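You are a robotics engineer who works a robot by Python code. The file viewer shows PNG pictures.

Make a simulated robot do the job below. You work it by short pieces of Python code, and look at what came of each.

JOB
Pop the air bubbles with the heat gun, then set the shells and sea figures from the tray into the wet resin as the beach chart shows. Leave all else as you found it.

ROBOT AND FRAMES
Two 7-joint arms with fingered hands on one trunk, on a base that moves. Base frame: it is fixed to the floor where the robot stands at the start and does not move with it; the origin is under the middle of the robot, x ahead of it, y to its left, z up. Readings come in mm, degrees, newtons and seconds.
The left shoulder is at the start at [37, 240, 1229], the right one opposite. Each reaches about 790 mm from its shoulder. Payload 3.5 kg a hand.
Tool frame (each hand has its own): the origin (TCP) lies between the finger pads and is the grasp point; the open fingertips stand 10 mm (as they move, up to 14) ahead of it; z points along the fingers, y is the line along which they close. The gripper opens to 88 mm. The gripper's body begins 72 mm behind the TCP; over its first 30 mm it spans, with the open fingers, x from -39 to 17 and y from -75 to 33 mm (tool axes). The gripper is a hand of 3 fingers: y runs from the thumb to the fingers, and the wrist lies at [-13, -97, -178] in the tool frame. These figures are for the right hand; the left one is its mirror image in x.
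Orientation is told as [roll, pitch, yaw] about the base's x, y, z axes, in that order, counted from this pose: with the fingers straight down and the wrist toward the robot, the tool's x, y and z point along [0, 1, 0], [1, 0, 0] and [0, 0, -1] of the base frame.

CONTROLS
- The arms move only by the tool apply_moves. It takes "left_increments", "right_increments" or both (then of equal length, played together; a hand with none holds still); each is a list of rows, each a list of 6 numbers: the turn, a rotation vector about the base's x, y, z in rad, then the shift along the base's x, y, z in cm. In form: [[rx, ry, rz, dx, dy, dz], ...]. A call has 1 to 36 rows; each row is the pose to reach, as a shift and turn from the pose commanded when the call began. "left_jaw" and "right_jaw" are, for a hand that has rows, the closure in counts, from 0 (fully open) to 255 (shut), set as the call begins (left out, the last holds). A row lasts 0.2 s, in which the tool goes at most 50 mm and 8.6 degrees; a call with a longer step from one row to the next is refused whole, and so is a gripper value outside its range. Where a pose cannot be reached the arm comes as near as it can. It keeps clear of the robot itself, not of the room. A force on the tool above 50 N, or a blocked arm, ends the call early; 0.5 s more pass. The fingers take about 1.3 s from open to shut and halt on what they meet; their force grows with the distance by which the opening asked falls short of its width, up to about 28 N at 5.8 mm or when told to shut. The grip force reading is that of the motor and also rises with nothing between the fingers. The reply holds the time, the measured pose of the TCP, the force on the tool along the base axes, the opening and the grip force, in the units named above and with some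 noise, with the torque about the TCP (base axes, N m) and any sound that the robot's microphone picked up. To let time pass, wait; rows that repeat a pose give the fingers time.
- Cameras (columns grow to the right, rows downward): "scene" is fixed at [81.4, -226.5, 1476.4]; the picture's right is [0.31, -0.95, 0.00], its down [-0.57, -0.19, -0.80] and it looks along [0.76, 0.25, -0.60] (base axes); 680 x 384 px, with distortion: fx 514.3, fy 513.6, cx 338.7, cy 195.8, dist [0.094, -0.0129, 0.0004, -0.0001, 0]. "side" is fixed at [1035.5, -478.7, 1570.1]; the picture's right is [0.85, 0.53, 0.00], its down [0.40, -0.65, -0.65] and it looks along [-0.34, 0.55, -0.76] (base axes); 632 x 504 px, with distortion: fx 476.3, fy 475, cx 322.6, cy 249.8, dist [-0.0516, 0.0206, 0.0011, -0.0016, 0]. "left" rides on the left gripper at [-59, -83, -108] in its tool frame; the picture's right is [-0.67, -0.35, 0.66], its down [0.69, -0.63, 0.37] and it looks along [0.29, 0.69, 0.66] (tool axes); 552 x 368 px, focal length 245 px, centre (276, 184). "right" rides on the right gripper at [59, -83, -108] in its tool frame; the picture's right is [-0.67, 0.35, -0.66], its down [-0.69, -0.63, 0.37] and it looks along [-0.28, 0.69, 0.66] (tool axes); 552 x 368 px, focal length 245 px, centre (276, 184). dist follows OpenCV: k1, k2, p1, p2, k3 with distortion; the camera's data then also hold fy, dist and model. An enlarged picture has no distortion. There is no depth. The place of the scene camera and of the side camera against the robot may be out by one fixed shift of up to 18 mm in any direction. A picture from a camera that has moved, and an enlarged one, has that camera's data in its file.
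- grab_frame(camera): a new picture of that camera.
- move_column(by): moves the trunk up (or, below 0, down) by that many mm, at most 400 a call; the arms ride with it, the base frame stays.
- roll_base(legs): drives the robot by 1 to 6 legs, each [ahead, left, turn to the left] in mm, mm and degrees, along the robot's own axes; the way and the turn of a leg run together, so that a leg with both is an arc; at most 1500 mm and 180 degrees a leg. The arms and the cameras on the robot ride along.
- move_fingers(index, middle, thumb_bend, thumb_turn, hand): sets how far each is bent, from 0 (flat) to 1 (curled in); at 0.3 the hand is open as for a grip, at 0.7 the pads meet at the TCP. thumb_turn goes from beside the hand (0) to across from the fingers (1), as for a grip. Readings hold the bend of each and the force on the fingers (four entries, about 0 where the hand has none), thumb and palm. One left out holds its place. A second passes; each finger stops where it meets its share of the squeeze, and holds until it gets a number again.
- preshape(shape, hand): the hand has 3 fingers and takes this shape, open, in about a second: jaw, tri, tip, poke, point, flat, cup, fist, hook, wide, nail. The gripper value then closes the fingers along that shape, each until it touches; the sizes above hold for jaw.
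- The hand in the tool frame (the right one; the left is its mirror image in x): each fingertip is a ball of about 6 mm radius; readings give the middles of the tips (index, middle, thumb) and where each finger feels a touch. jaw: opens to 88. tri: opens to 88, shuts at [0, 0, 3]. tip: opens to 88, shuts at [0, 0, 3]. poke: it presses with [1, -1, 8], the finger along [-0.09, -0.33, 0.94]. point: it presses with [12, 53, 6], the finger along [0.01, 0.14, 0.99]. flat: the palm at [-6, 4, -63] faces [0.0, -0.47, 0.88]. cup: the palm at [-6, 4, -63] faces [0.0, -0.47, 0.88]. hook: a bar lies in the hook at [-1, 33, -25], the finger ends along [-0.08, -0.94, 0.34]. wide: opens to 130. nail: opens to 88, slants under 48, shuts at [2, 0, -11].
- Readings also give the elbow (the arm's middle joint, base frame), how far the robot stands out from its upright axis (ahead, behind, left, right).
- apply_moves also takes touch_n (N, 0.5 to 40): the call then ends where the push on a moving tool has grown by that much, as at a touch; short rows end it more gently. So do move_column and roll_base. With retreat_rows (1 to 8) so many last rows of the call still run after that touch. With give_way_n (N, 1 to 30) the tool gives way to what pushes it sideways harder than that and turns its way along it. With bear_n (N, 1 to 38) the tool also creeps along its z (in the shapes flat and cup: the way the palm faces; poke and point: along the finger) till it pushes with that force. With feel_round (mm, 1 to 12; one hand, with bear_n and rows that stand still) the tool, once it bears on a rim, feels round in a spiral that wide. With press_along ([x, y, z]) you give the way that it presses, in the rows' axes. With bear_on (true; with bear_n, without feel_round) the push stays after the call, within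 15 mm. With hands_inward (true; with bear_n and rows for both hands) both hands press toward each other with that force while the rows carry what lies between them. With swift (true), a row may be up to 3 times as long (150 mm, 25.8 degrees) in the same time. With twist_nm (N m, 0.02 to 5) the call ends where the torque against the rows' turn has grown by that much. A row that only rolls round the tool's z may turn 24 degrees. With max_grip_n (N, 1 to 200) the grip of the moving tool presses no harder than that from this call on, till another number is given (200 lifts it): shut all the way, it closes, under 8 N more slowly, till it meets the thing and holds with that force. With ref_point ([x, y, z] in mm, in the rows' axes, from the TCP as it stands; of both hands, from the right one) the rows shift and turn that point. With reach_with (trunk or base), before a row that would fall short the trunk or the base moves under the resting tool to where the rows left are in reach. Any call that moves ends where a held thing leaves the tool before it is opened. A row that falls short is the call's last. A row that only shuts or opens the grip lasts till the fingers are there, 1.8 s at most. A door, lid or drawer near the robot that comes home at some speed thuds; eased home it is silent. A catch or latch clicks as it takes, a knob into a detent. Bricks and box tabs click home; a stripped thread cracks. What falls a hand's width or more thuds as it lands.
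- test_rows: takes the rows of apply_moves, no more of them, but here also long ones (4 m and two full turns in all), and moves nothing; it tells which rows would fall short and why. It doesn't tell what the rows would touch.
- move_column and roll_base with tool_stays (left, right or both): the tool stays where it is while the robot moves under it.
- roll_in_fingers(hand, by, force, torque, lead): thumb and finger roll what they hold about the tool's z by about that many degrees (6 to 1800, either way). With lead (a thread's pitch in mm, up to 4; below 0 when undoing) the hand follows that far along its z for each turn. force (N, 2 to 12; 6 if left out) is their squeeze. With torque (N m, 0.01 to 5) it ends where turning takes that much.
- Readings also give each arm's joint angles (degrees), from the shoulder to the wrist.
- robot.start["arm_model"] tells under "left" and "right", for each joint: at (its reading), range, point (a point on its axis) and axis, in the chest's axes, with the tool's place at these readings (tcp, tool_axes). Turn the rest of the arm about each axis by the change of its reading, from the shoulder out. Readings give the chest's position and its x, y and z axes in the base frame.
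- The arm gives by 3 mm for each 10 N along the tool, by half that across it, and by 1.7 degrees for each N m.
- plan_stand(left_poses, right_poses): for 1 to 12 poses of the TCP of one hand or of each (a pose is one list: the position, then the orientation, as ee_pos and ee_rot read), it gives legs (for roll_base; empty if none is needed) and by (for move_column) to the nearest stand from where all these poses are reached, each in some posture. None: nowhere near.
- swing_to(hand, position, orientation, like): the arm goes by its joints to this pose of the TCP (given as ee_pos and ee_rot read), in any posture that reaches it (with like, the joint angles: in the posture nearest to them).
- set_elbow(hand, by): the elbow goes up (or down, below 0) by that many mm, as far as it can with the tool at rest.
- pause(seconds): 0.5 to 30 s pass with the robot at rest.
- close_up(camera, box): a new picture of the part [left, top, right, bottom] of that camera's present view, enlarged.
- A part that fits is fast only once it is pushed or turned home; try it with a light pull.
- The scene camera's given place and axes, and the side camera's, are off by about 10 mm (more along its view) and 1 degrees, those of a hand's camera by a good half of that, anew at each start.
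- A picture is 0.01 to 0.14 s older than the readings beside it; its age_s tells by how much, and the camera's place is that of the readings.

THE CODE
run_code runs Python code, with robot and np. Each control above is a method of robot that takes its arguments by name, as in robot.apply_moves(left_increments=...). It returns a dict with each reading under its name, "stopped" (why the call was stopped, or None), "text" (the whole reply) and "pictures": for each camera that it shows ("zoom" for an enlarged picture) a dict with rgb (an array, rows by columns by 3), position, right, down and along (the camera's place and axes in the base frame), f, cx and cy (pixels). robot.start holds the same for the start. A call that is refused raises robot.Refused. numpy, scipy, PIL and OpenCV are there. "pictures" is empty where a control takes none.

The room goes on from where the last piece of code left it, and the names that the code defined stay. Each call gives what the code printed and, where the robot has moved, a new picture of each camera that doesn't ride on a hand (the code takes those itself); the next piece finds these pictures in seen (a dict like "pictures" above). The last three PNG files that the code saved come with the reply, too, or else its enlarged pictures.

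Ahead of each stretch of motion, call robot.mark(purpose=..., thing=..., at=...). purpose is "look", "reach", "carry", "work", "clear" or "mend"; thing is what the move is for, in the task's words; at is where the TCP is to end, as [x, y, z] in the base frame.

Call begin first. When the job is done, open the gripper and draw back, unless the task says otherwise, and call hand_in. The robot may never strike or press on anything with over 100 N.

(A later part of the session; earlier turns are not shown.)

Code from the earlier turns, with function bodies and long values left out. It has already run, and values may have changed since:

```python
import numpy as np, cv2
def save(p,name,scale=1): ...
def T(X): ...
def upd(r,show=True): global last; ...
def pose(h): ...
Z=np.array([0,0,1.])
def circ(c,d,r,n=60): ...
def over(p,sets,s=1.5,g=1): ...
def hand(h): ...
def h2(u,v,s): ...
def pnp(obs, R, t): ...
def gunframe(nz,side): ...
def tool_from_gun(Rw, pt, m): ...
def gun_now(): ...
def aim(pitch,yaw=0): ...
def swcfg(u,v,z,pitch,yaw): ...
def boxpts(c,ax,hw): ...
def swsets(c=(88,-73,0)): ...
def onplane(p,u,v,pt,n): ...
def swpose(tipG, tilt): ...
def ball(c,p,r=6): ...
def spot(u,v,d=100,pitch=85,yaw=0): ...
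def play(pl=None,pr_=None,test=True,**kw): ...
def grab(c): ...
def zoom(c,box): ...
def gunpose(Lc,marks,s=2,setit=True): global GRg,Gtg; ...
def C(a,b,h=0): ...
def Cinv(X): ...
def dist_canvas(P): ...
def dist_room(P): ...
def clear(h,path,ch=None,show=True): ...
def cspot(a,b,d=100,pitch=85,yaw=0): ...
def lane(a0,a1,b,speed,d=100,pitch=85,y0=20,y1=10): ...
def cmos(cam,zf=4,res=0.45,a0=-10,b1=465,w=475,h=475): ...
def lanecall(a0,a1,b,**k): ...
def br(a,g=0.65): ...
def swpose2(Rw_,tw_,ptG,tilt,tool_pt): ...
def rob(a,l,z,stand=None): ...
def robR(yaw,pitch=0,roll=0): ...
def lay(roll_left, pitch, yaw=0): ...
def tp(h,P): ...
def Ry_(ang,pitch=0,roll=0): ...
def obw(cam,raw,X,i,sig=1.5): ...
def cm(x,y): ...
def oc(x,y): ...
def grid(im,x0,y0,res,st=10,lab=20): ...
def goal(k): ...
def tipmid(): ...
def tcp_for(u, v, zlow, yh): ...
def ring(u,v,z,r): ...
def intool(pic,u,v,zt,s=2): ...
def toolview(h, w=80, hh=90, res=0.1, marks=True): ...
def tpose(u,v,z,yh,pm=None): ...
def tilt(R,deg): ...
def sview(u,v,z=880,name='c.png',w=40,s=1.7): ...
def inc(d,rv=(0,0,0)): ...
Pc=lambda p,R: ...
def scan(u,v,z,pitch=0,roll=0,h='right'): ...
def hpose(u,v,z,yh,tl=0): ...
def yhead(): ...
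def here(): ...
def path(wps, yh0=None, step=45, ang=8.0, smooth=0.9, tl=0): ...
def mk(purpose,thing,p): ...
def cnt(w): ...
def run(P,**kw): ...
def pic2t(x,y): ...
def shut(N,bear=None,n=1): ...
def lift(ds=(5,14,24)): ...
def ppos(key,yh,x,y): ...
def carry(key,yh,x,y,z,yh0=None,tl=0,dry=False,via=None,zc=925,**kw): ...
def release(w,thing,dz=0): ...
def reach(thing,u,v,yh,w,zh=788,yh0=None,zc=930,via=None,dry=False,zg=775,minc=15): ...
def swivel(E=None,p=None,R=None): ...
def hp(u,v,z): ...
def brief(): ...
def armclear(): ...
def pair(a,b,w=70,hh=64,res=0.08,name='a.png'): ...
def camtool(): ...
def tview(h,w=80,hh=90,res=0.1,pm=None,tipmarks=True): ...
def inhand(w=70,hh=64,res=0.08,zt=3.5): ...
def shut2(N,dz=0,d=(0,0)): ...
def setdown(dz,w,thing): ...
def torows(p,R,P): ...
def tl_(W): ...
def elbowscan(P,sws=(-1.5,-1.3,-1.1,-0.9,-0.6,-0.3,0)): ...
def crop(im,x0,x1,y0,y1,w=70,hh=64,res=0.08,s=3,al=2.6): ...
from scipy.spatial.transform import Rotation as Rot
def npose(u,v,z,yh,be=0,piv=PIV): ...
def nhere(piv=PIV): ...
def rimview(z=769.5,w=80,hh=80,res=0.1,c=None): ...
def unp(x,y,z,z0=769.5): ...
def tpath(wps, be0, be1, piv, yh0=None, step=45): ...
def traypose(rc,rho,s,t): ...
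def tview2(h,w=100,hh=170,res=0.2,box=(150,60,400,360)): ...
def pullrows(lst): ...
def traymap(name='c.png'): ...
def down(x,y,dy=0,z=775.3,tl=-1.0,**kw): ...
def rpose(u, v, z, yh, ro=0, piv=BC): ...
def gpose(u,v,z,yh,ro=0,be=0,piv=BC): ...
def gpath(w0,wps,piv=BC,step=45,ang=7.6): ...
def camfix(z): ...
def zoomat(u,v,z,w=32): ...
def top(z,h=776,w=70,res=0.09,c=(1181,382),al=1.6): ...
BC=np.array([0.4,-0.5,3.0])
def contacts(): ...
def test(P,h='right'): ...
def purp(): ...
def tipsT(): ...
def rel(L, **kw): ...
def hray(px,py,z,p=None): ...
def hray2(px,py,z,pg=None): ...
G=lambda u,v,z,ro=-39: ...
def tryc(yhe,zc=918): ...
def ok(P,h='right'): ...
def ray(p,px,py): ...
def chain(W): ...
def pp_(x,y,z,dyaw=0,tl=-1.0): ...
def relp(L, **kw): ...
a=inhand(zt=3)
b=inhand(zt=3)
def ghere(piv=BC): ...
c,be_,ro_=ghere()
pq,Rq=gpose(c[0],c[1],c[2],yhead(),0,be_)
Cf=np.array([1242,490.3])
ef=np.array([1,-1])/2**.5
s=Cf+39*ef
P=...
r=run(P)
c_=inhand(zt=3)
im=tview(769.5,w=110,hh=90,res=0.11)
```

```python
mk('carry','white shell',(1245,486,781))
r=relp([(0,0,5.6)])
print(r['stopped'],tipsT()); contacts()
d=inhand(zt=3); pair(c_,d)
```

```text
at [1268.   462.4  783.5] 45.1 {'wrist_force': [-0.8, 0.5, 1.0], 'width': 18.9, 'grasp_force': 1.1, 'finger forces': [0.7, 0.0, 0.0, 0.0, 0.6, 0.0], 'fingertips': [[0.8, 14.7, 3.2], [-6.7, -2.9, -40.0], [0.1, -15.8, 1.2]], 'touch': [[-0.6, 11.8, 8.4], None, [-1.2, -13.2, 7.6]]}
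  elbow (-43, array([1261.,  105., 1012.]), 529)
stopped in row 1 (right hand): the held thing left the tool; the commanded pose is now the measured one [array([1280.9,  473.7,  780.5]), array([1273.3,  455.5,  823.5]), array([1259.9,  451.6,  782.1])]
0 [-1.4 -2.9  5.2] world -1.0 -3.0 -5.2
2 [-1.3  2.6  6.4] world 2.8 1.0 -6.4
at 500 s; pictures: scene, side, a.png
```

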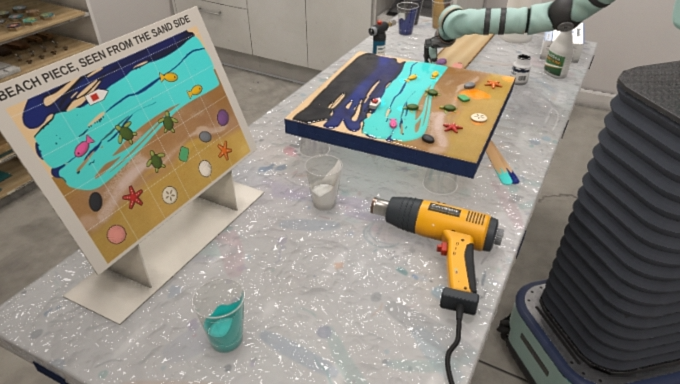

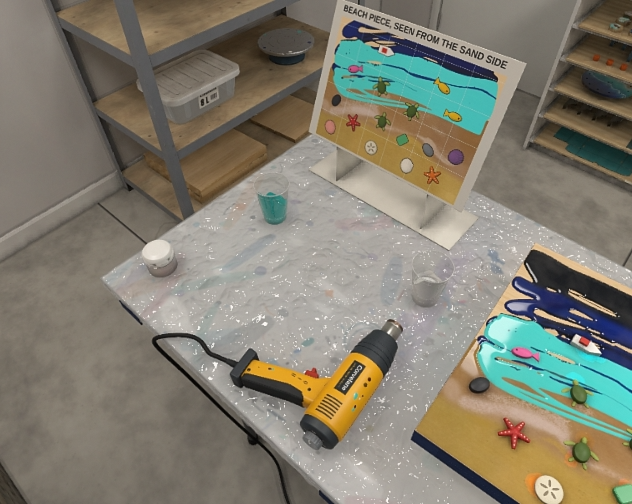

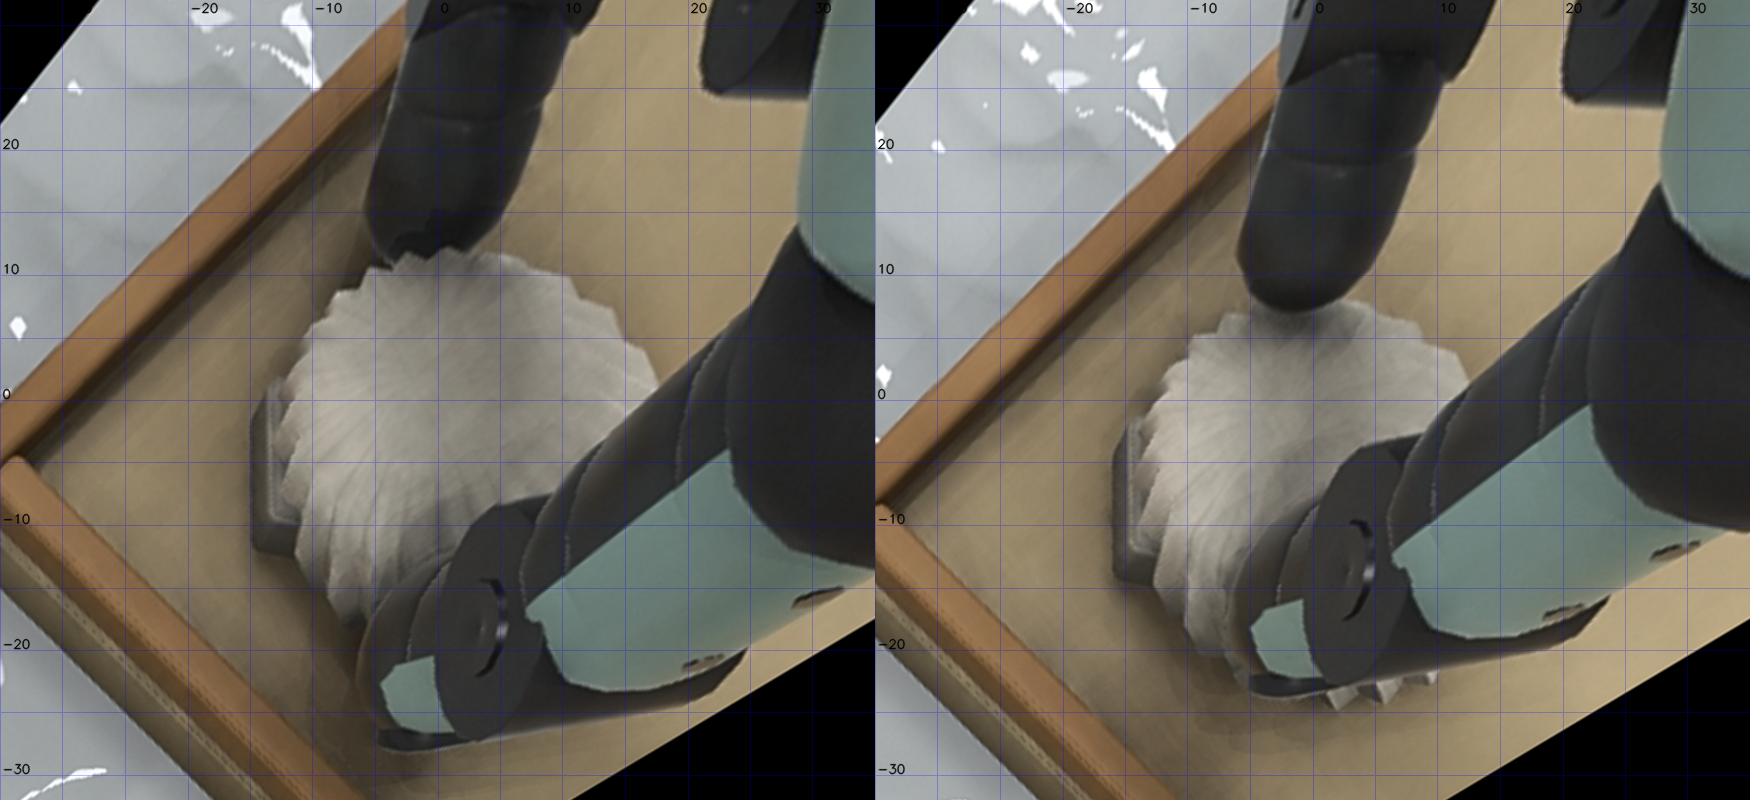

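```python
def dpos(d,lat=0,C=Cf,e=ef):
    n=np.array([-e[1],e[0]]); return C+d*e+lat*n
def longtest(P):
    p,R=pose('right')
    t=robot.test_rows(right_increments=[list(Rot.from_matrix(Rq@R.T).as_rotvec())+list((q-p)/10) for q,Rq in P])['text']
    print(t.split('\n')[0][:330]); clear('right',P)
TN=np.array([0.5,-26.,10.])   # thumb nail tip in the tool frame at about 32 mm opening
s=dpos(43); q1=dpos(68); q2=dpos(36)
longtest([gpose(*s,782,90,0,-1),gpose(*s,782,135,0,-1),gpose(*s,773.5,135,0,-1),gpose(*q1,766.3,135,0,-9,TN),gpose(*q1,766.3,135,0,-17,TN),gpose(*q2,767.3,135,0,-17,TN)])
longtest([gpose(*s,782,0,0,-1),gpose(*s,782,-45,0,-1),gpose(*s,773.5,-45,0,-1)])
```

```text
every row is in reach
right {'wrist': (113, 'table', 4), 'flange': (77, 'table', 4), 'cam': (85, 'table', 4), 'knuckles': (56, 'table', 4), 'forearm(low elbow)': (76, 'sprayh1', 0), 'elbow(low)': (64, 'sprayh1', 0)}
right hand would fall short: row 2, 3 (row 2: the arm is stretched; short by 1.0 mm and 36.0 degrees; the last pose is in reach with the trunk moved by -200.0 mm; with reach_with the robot looks for a place from which the rows are in reach)
right {'wrist': (47, 'torch', 2), 'flange': (65, 'torch', 2), 'cam': (13, 'torch', 1), 'knuckles': (60, 'table', 2), 'forearm(low elbow)': (53, 'torch', 2), 'elbow(low)': (121, 'canvas', 0)}
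at 500 s; pictures: scene, side
```

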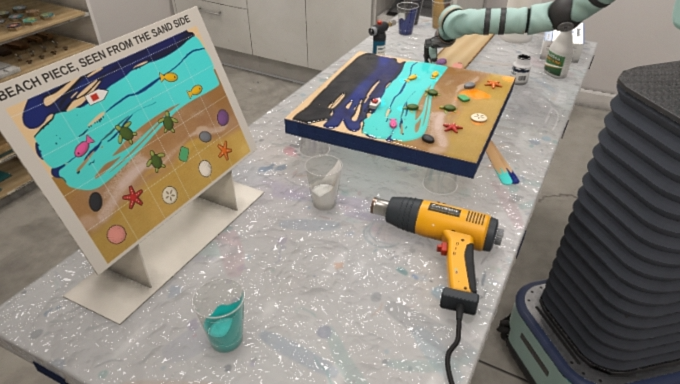

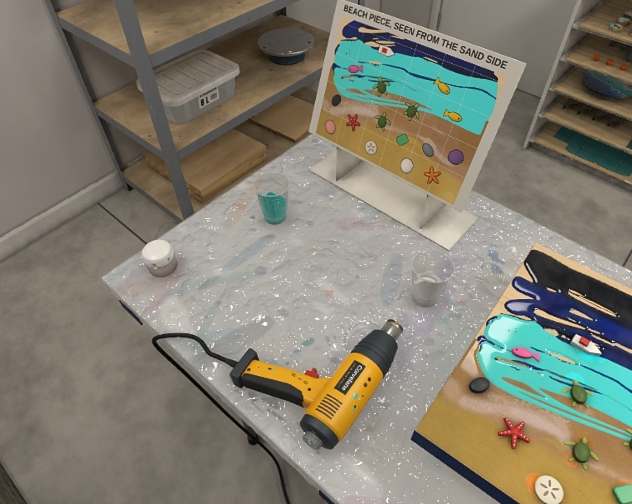

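```python
c,be_,ro_=ghere()
s=dpos(43)
mk('mend','white shell',(s[0],s[1],783))
P=[gpose(c[0],c[1],c[2]+2,45.5,0,-1)]+gpath((c[0],c[1],c[2]+2,45.5,0,-1),[(s[0],s[1],783,75,0,-1),(s[0],s[1],781,135,0,-1)])
print(len(P))
r=run(P,right_jaw=cnt(40))
print(r['stopped'],tipsT(),ghere())
im=tview(766,w=90,hh=110,res=0.11); save({'rgb':im},'a.png')
```

```text
14
t 502.9 stopped None
at [1273.8  456.8  782.8] 135.0 {'wrist_force': [0.1, 0.5, -0.2], 'width': 39.2, 'grasp_force': 0.1, 'finger forces': [0.0, 0.0, 0.1, 0.1, 0.0, 0.0], 'fingertips': [[-0.6, 26.1, 3.1], [-6.7, -3.2, -39.0], [0.2, -26.2, 2.7]], 'touch': [[-0.6, 11.8, 8.4], None, [-1.2, -13.2, 7.6]]}
  elbow (-63, array([1302.,  137., 1065.]), 574)
None [array([1255.4,  478.8,  780.5]), array([1281.2,  461.5,  821.8]), array([1291.8,  441.3,  779.5])] (array([1273.5,  459.3,  779.9]), np.float64(-1.6), np.float64(-0.09996101146447005))
at 503 s; pictures: scene, side, a.png
```

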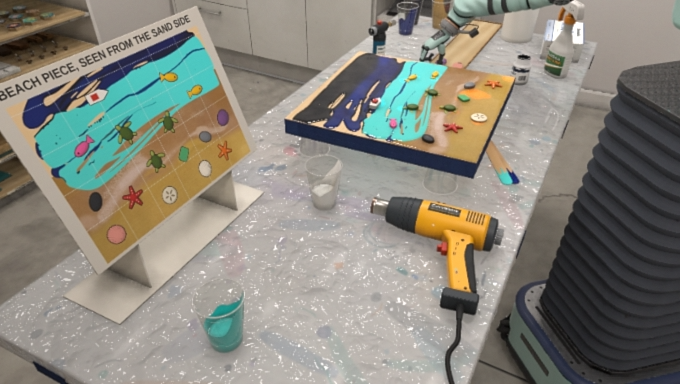

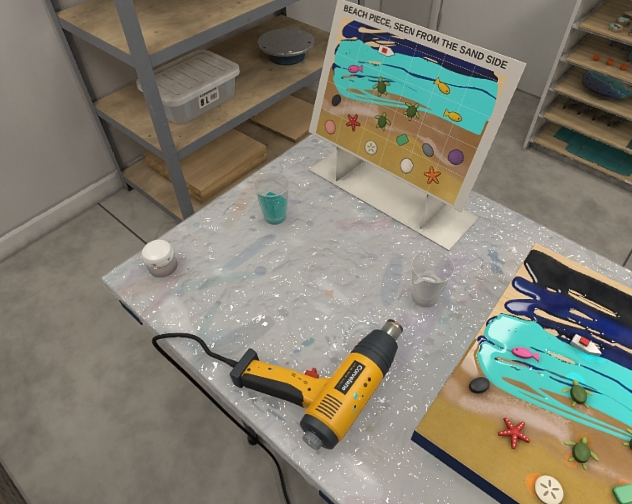

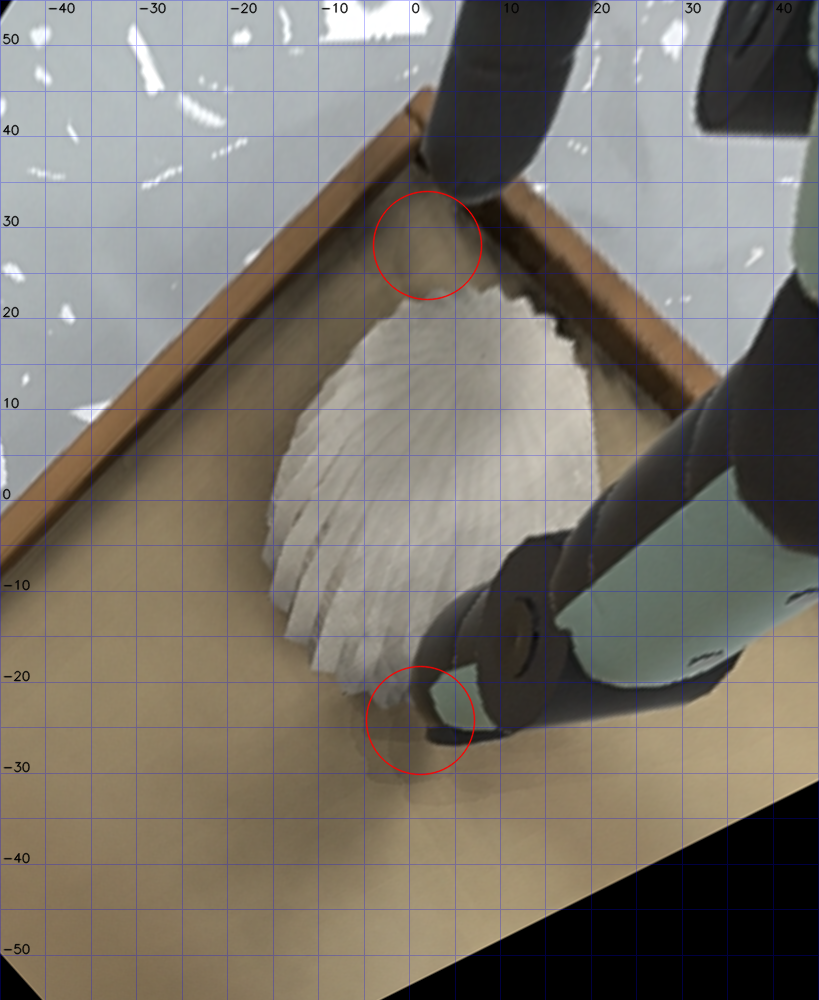

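```python
mk('reach','white shell',(1276,456,777))
r=relp([(-0.4,-3.0,-2.0),(-0.4,-3.6,-6.0)])
print(tipsT())
a=inhand(zt=3)
r=shut(1.3,n=1)
print(r['stopped'],tipsT()); contacts()
b=inhand(zt=3); pair(a,b)
```

```text
at [1274.2  454.2  777. ] 134.9 {'wrist_force': [0.4, 0.4, -0.2], 'width': 39.2, 'grasp_force': 0.1, 'finger forces': [0.0, 0.0, 0.1, 0.1, 0.0, 0.0], 'fingertips': [[-0.6, 26.1, 3.1], [-6.7, -3.2, -39.0], [0.2, -26.2, 2.7]], 'touch': [[-0.6, 11.8, 8.4], None, [-1.2, -13.2, 7.6]]}
  elbow (-63, array([1300.,  136., 1064.]), 576)
[array([1255.9,  476.3,  774.4]), array([1281.6,  459.4,  815.9]), array([1292.2,  438.6,  773.8])]
t 504.9 stopped None
at [1274.2  454.2  777.5] 134.9 {'wrist_force': [1.2, -0.3, 0.6], 'width': 27.8, 'grasp_force': 1.2, 'finger forces': [1.1, 0.0, 0.1, 0.0, 1.4, 0.1], 'fingertips': [[0.8, 21.0, 3.9], [-7.1, -3.3, -40.9], [-0.7, -20.6, 3.4]], 'touch': [[0.4, 16.2, 2.7], None, [-1.4, -17.8, 6.4]]}
  elbow (-63, array([1300.,  136., 1064.]), 576)
None [array([1258.5,  471.7,  774. ]), array([1281.9,  459.6,  818.3]), array([1288.9,  443.2,  773.7])]
0 [-0.4 -4.8 -1.2] world 3.7 -3.1 1.1
2 [-0.7  2.8  3. ] world -1.5 2.5 -3.0
at 505 s; pictures: scene, side, a.png
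```

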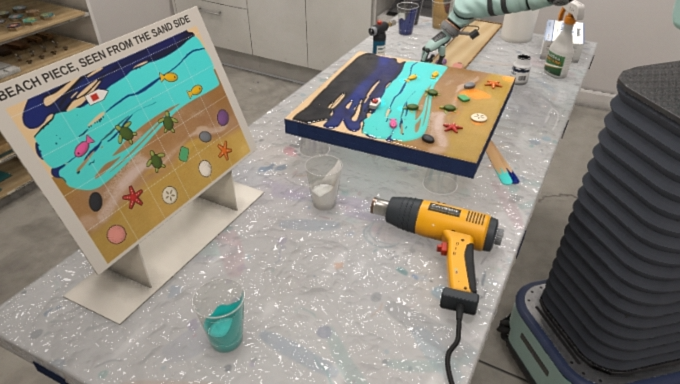

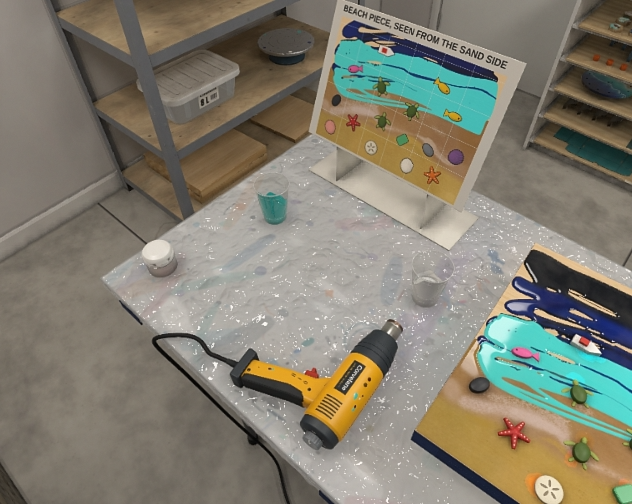

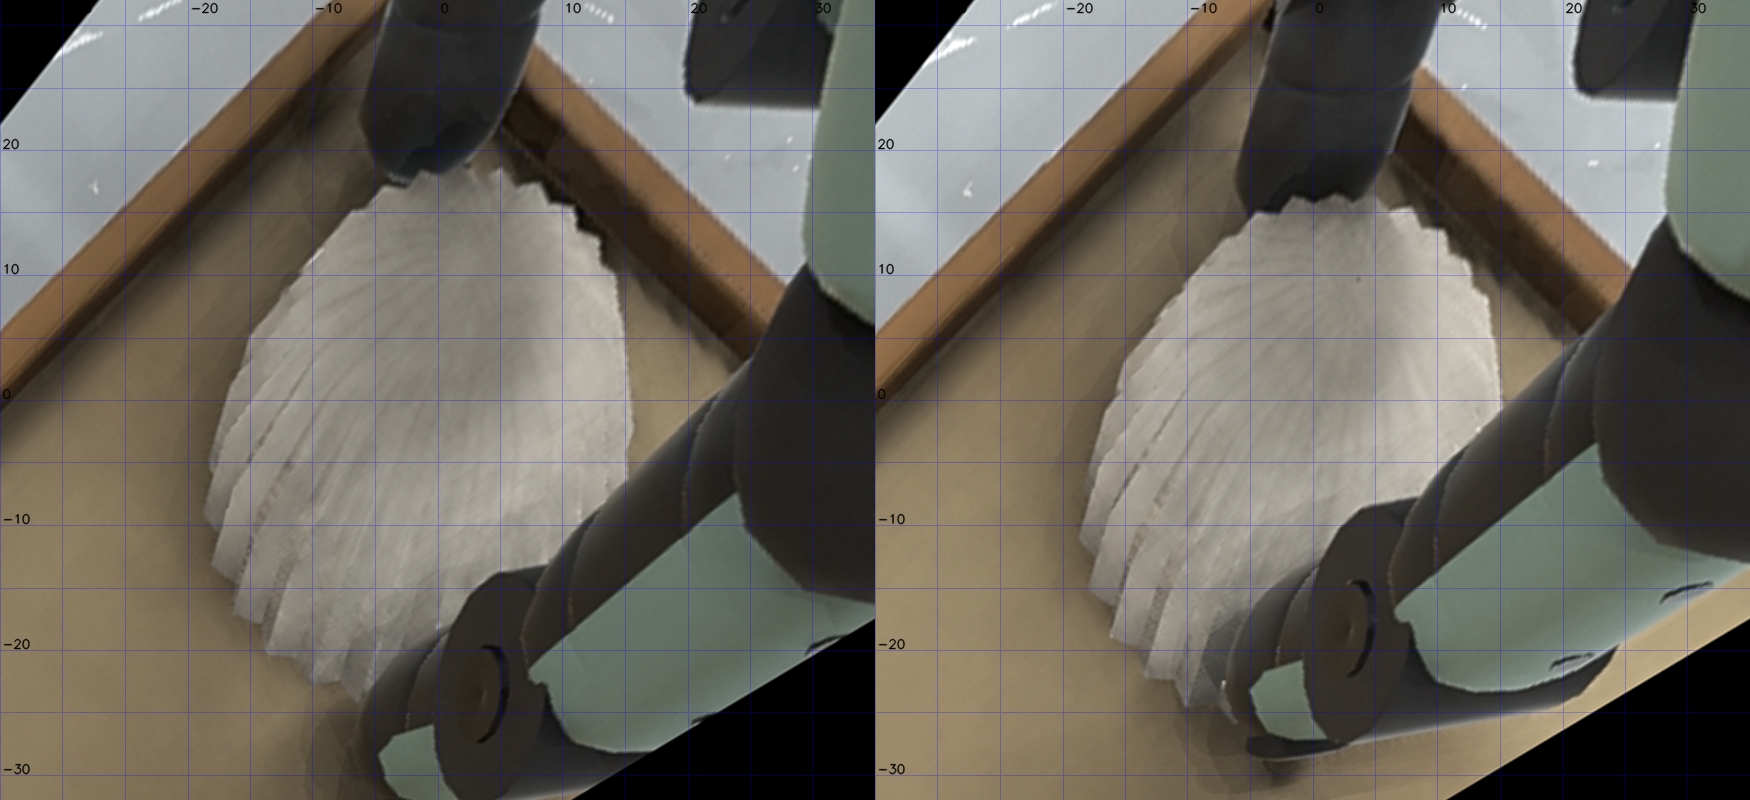

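```python
TN=np.array([0.,-23.8,10.8])
c,be_,ro_=ghere(TN); print(c,be_)
y0=yhead(); ee=np.array([np.cos(np.radians(y0)),np.sin(np.radians(y0))])
def adv(a,t,dz=0): return gpose(*(c[:2]+a*ee),c[2]+dz,y0,0,be_-t,TN)
mk('carry','white shell',tuple(dpos(9))+(783,))
r=run([adv(1,3.5),adv(3,8),adv(7,12.5),adv(12,16)])
print(r['stopped'],tipsT()); contacts()
c_=inhand(zt=3); pair(b,c_)
```

```text
[1290.5  440.5  766.3] -1.0
t 506.5 stopped stopped in row 4 (right hand): the held thing left the tool; the commanded pose is now the measured one
at [1270.   459.5  782.1] 135.0 {'wrist_force': [0.1, -0.2, -0.7], 'width': 17.1, 'grasp_force': 0.0, 'finger forces': [0.1, 0.0, 0.1, 0.0, 0.2, 0.1], 'fingertips': [[0.0, 15.2, 3.0], [-7.6, -3.2, -38.8], [-0.1, -14.9, 3.1]], 'touch': [[0.4, 16.2, 2.7], None, [-1.4, -17.8, 6.4]]}
  elbow (-47, array([1295.,  121., 1042.]), 580)
stopped in row 4 (right hand): the held thing left the tool; the commanded pose is now the measured one [array([1258.9,  473.5,  784.3]), array([1285.1,  457.7,  819.1]), array([1279.3,  453.2,  775.5])]
0 [ 0.4  1.  -0.3] world -0.9 0.3 0.6
2 [-1.3 -2.9  3.3] world 2.2 -0.4 -4.0
at 507 s; pictures: scene, side, a.png
```

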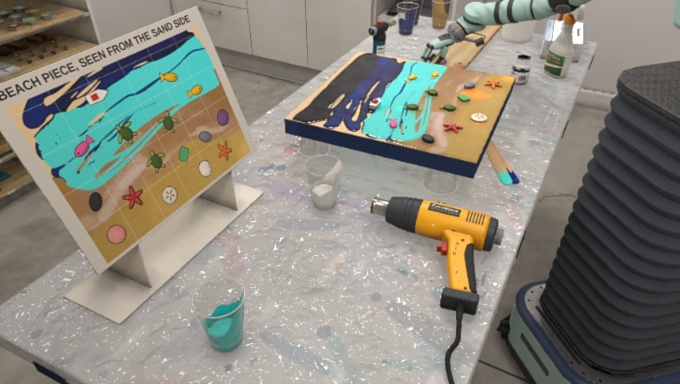

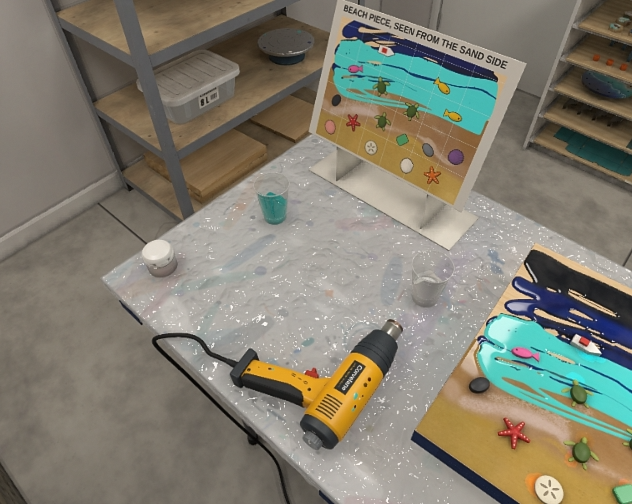

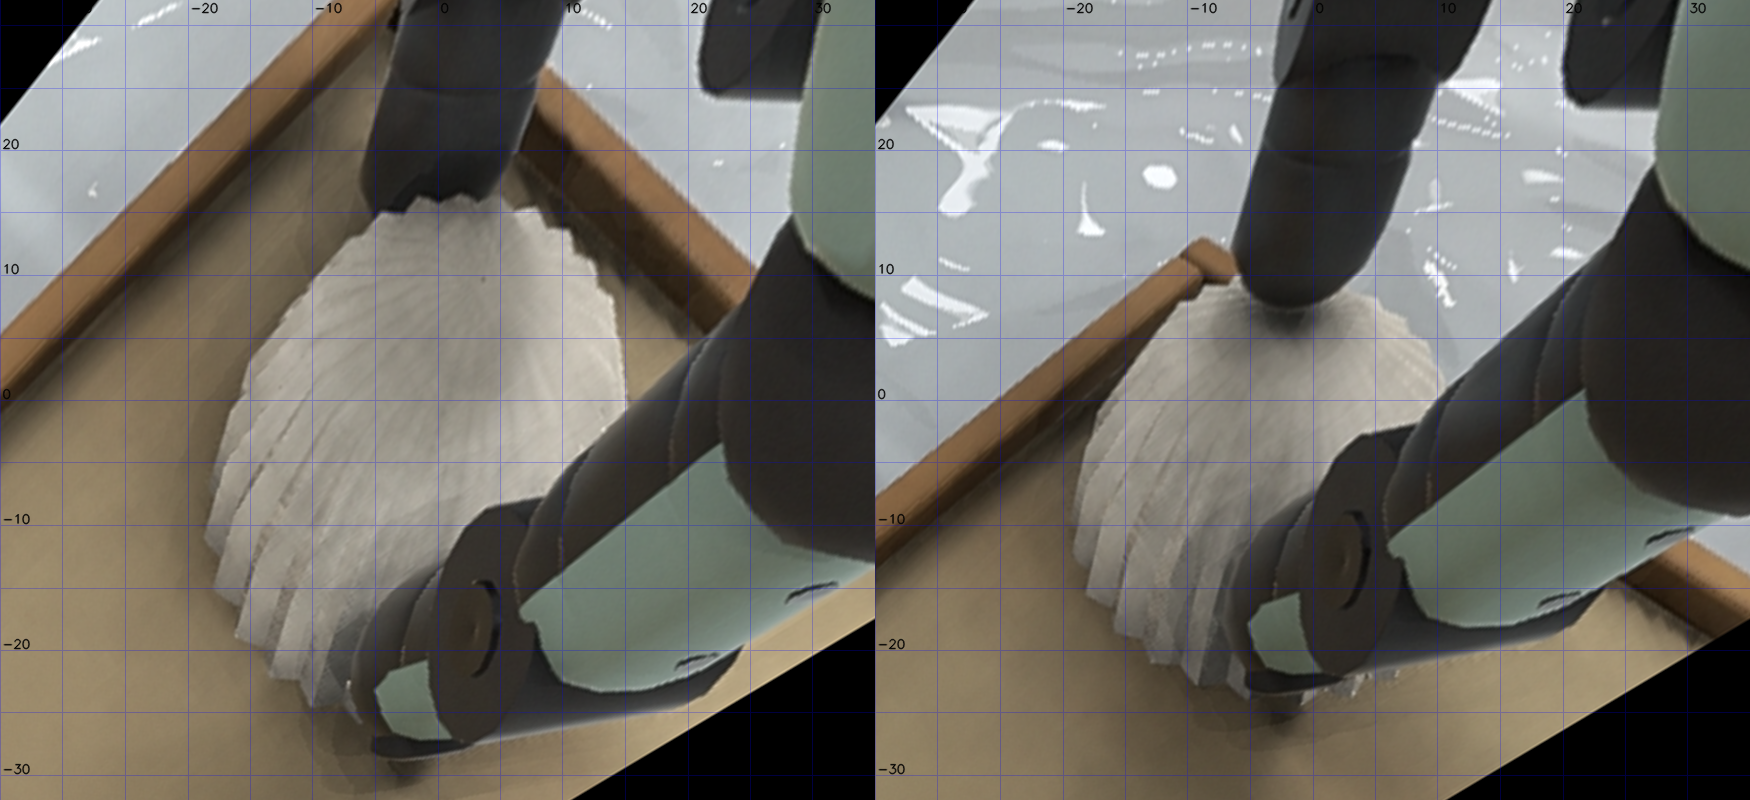

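```python
c,be_,ro_=ghere(); print(c,be_)
s=dpos(42)
mk('mend','white shell',(s[0],s[1],791))
r=run([gpose(c[0],c[1],c[2]+5,135,0,-11),gpose(s[0],s[1],787,135,0,-4),gpose(s[0],s[1],788,135,0,0)])
r=robot.preshape(shape='nail',hand='right'); upd(r,False); brief()
im=tview(766,w=90,hh=110,res=0.11); save({'rgb':im},'a.png')
```

```text
[1269.2  462.6  779.8] -16.800000000000004
t 507.6 stopped None
at [1271.8  457.9  790. ] 135.0 {'wrist_force': [-0.2, -0.6, 0.2], 'width': 1.3, 'grasp_force': 0.0, 'finger forces': [0.0, 0.0, 0.0, 0.1, 0.0, 0.1], 'fingertips': [[1.0, 10.2, 3.8], [-7.9, -3.0, -39.6], [-0.1, -3.5, 1.7]], 'touch': [[0.4, 16.2, 2.7], None, [-1.4, -17.8, 6.4]]}
  elbow (-66, array([1308.,  137., 1069.]), 571)
at [1272.1  457.7  790.3] 135.0 {'wrist_force': [-1.0, -0.1, 0.4], 'width': 77.2, 'grasp_force': 0.2, 'finger forces': [0.1, 0.1, 0.0, 0.1, 0.1, 0.1], 'fingertips': [[0.0, 47.7, 2.3], [-7.9, -3.0, -39.6], [0.1, -48.1, 1.6]], 'touch': [[0.4, 16.2, 2.7], None, [-1.4, -17.8, 6.4]]}
  elbow (-63, array([1307.,  136., 1067.]), 571)
at 509 s; pictures: scene, side, a.png
```

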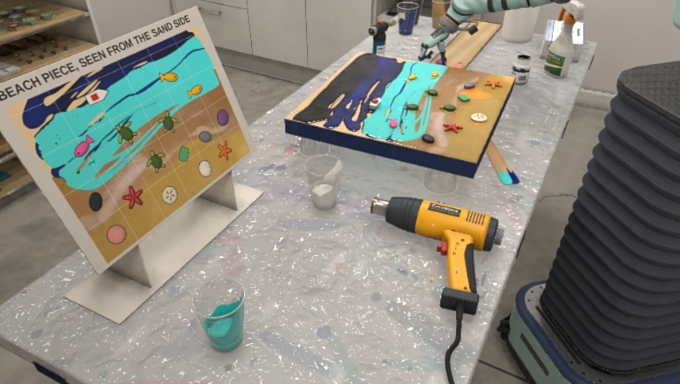

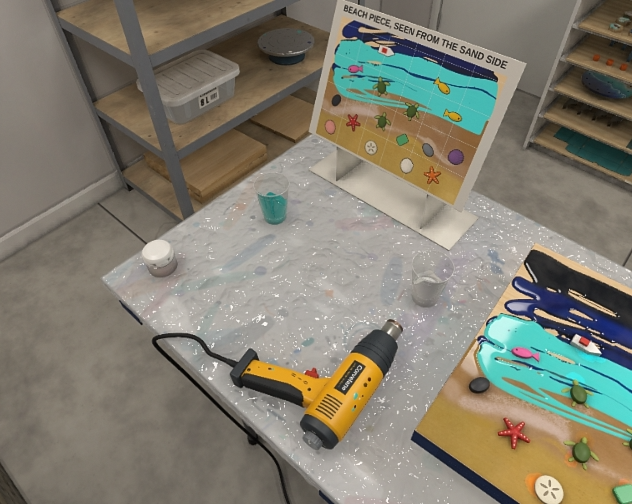

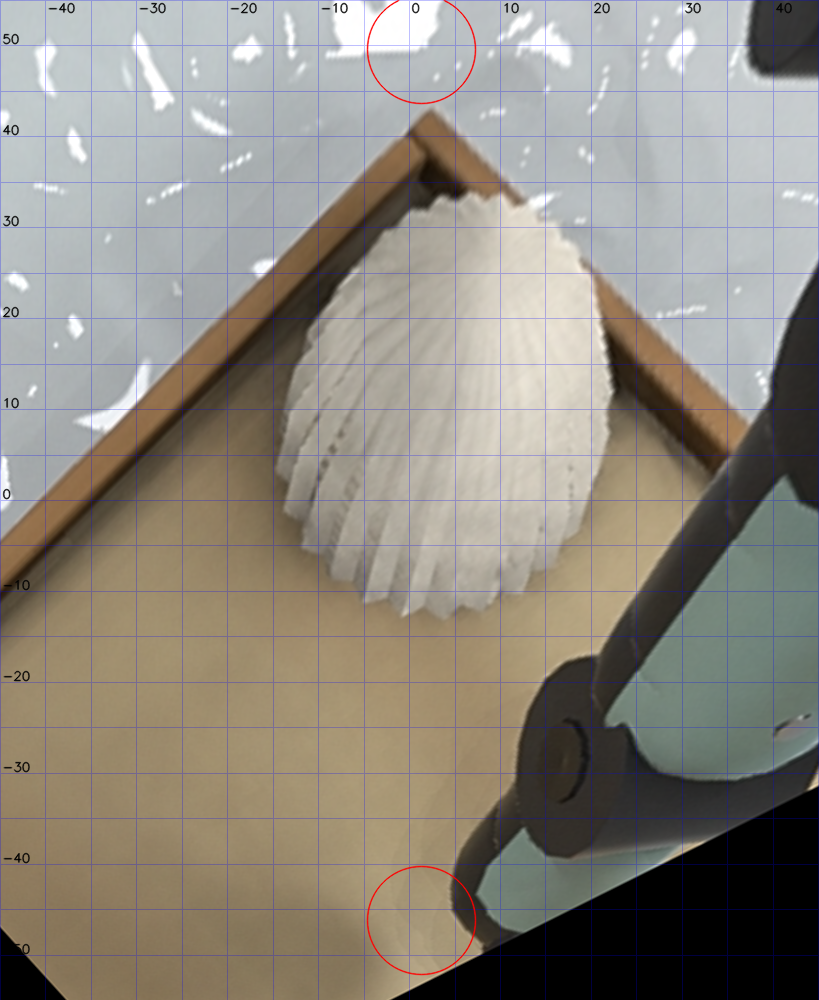

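```python
mk('reach','white shell',tuple(dpos(35))+(772,))
r=run([pp_(1.0,3,788,0,0),pp_(2,5.5,785,0,0),pp_(2.4,6,783,0,0)],right_jaw=cnt(45),max_grip_n=10)
print(r['stopped'],tipsT())
im=tview(766,w=90,hh=110,res=0.11); save({'rgb':im},'a.png')
z_=zoom('right',(170,130,380,340)); save(z_,'b.png',2)
```

```text
t 509.8 stopped None
at [1269.6  464.9  783.5] 135.4 {'wrist_force': [0.3, -0.9, 0.6], 'width': 51.1, 'grasp_force': 0.1, 'finger forces': [0.0, 0.0, 0.1, 0.0, 0.0, 0.1], 'fingertips': [[-0.3, 30.3, -8.7], [-7.9, -3.0, -39.6], [1.5, -31.4, -9.3]], 'touch': [[0.4, 16.2, 2.7], None, [-1.4, -17.8, 6.4]]}
  elbow (-60, array([1291.,  148., 1069.]), 581)
None [array([1247.9,  489.5,  792.1]), array([1277. ,  471.6,  823.1]), array([1290.7,  444.9,  792.9])]
at 510 s; pictures: scene, side, a.png, b.png
```

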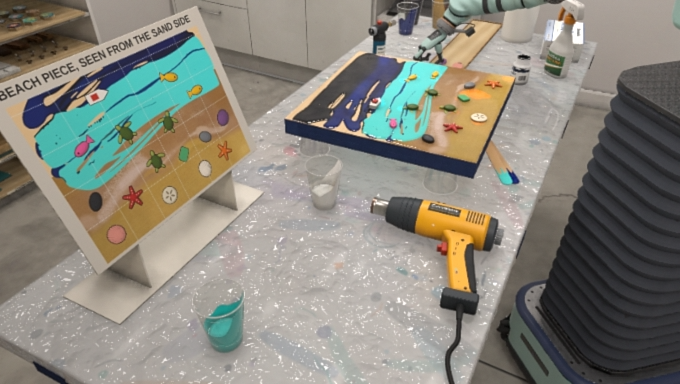

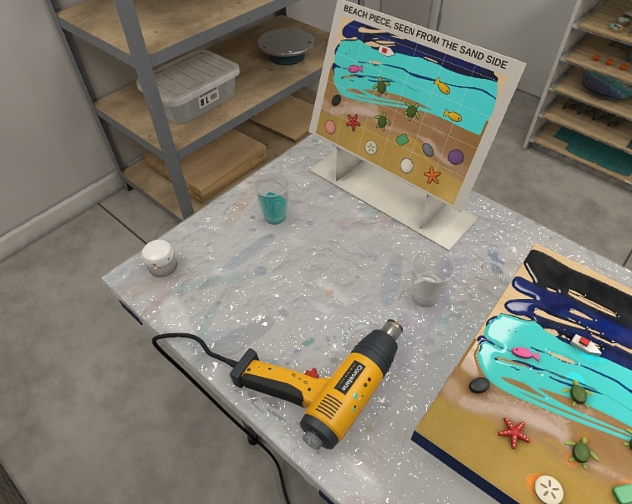

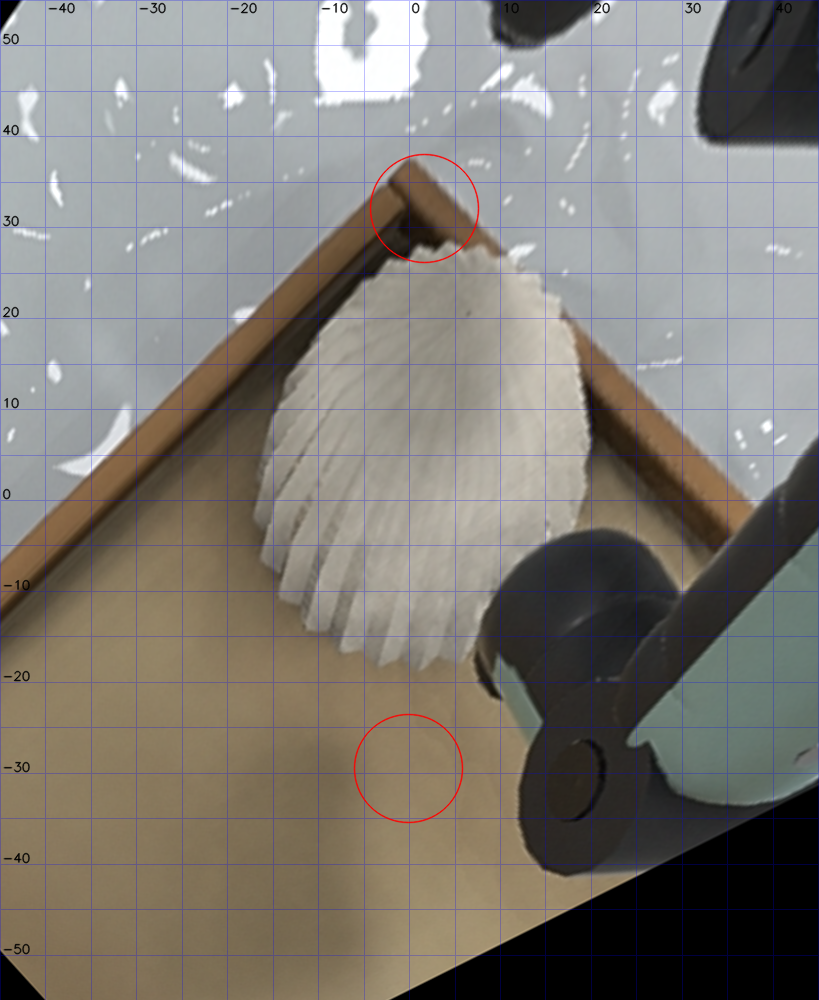

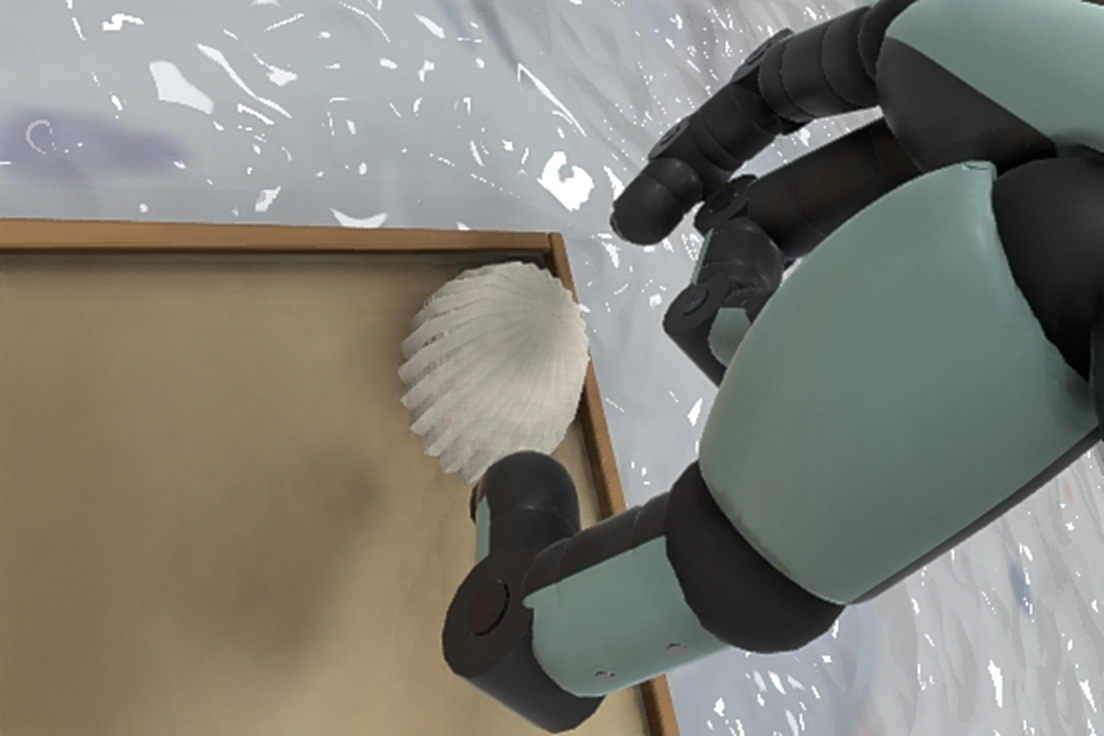

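```python
r=relp([(-0.3,-1,-8),(-0.6,-3.2,-15.3),(-0.6,-7,-16.2),(-0.6,-11,-17.5),(-0.6,-12,-19.6)])
print(r['stopped'],tipsT())
a=inhand(zt=-8)
im=tview(766,w=90,hh=110,res=0.11); save({'rgb':im},'b.png')
```

```text
at [1277.   456.8  762.3] 135.4 {'wrist_force': [-0.4, 0.0, -0.3], 'width': 43.8, 'grasp_force': 0.0, 'finger forces': [0.0, 0.1, 0.0, 0.1, 0.1, 0.1], 'fingertips': [[0.1, 29.2, -9.9], [-7.9, -3.0, -39.6], [1.4, -29.0, -10.5]], 'touch': [[0.4, 16.2, 2.7], None, [-1.4, -17.8, 6.4]]}
  elbow (-61, array([1283.,  151., 1066.]), 587)
None [array([1255.8,  480.4,  772.1]), array([1284.4,  463.6,  801.9]), array([1296.4,  438.6,  772.9])]
at 511 s; pictures: scene, side, b.png
```

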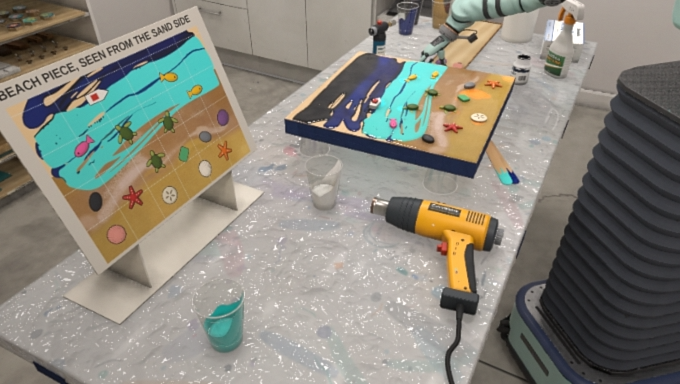

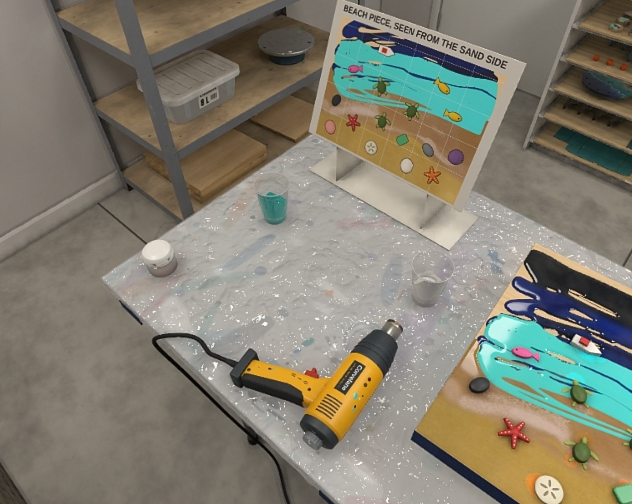

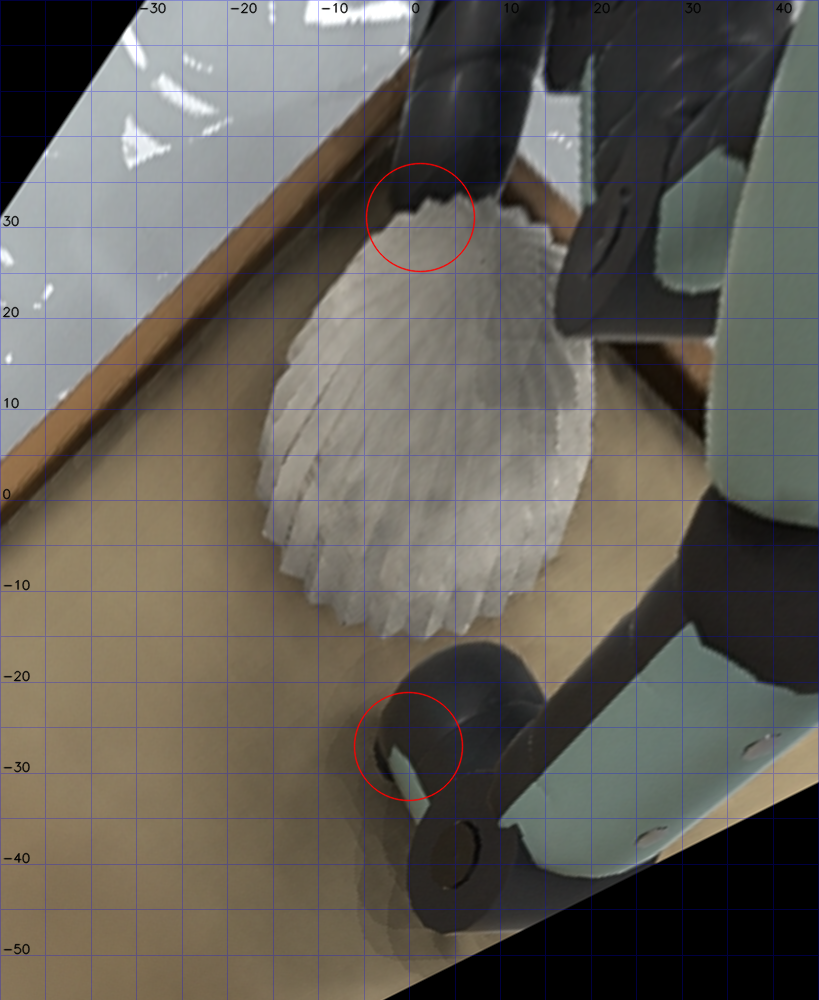

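```python
r=shut(3,n=1)
print(r['stopped'],tipsT()); contacts()
b=inhand(zt=-8); pair(a,b)
im=tview(766,w=90,hh=110,res=0.11); save({'rgb':im},'b.png')
```

```text
t 512.6 stopped None
at [1277.1  456.7  762.8] 135.4 {'wrist_force': [-0.1, 0.4, 1.1], 'width': 31.9, 'grasp_force': 3.4, 'finger forces': [1.7, 0.0, 0.0, 0.1, 2.0, 0.0], 'fingertips': [[1.0, 20.2, -9.8], [-9.0, -2.6, -42.9], [0.2, -23.7, -12.2]], 'touch': [[0.8, 16.3, -11.2], None, [0.5, -19.8, -4.8]]}
  elbow (-59, array([1277.,  152., 1070.]), 587)
None [array([1261.7,  473.3,  772.5]), array([1284.9,  464.6,  805.7]), array([1293.6,  443.1,  775.1])]
0 [-0.2 -3.9 -1.4] world 2.9 -2.6 1.4
2 [0.3 3.9 7.4] world -3.0 2.5 -7.4
at 513 s; pictures: scene, side, a.png, b.png
```

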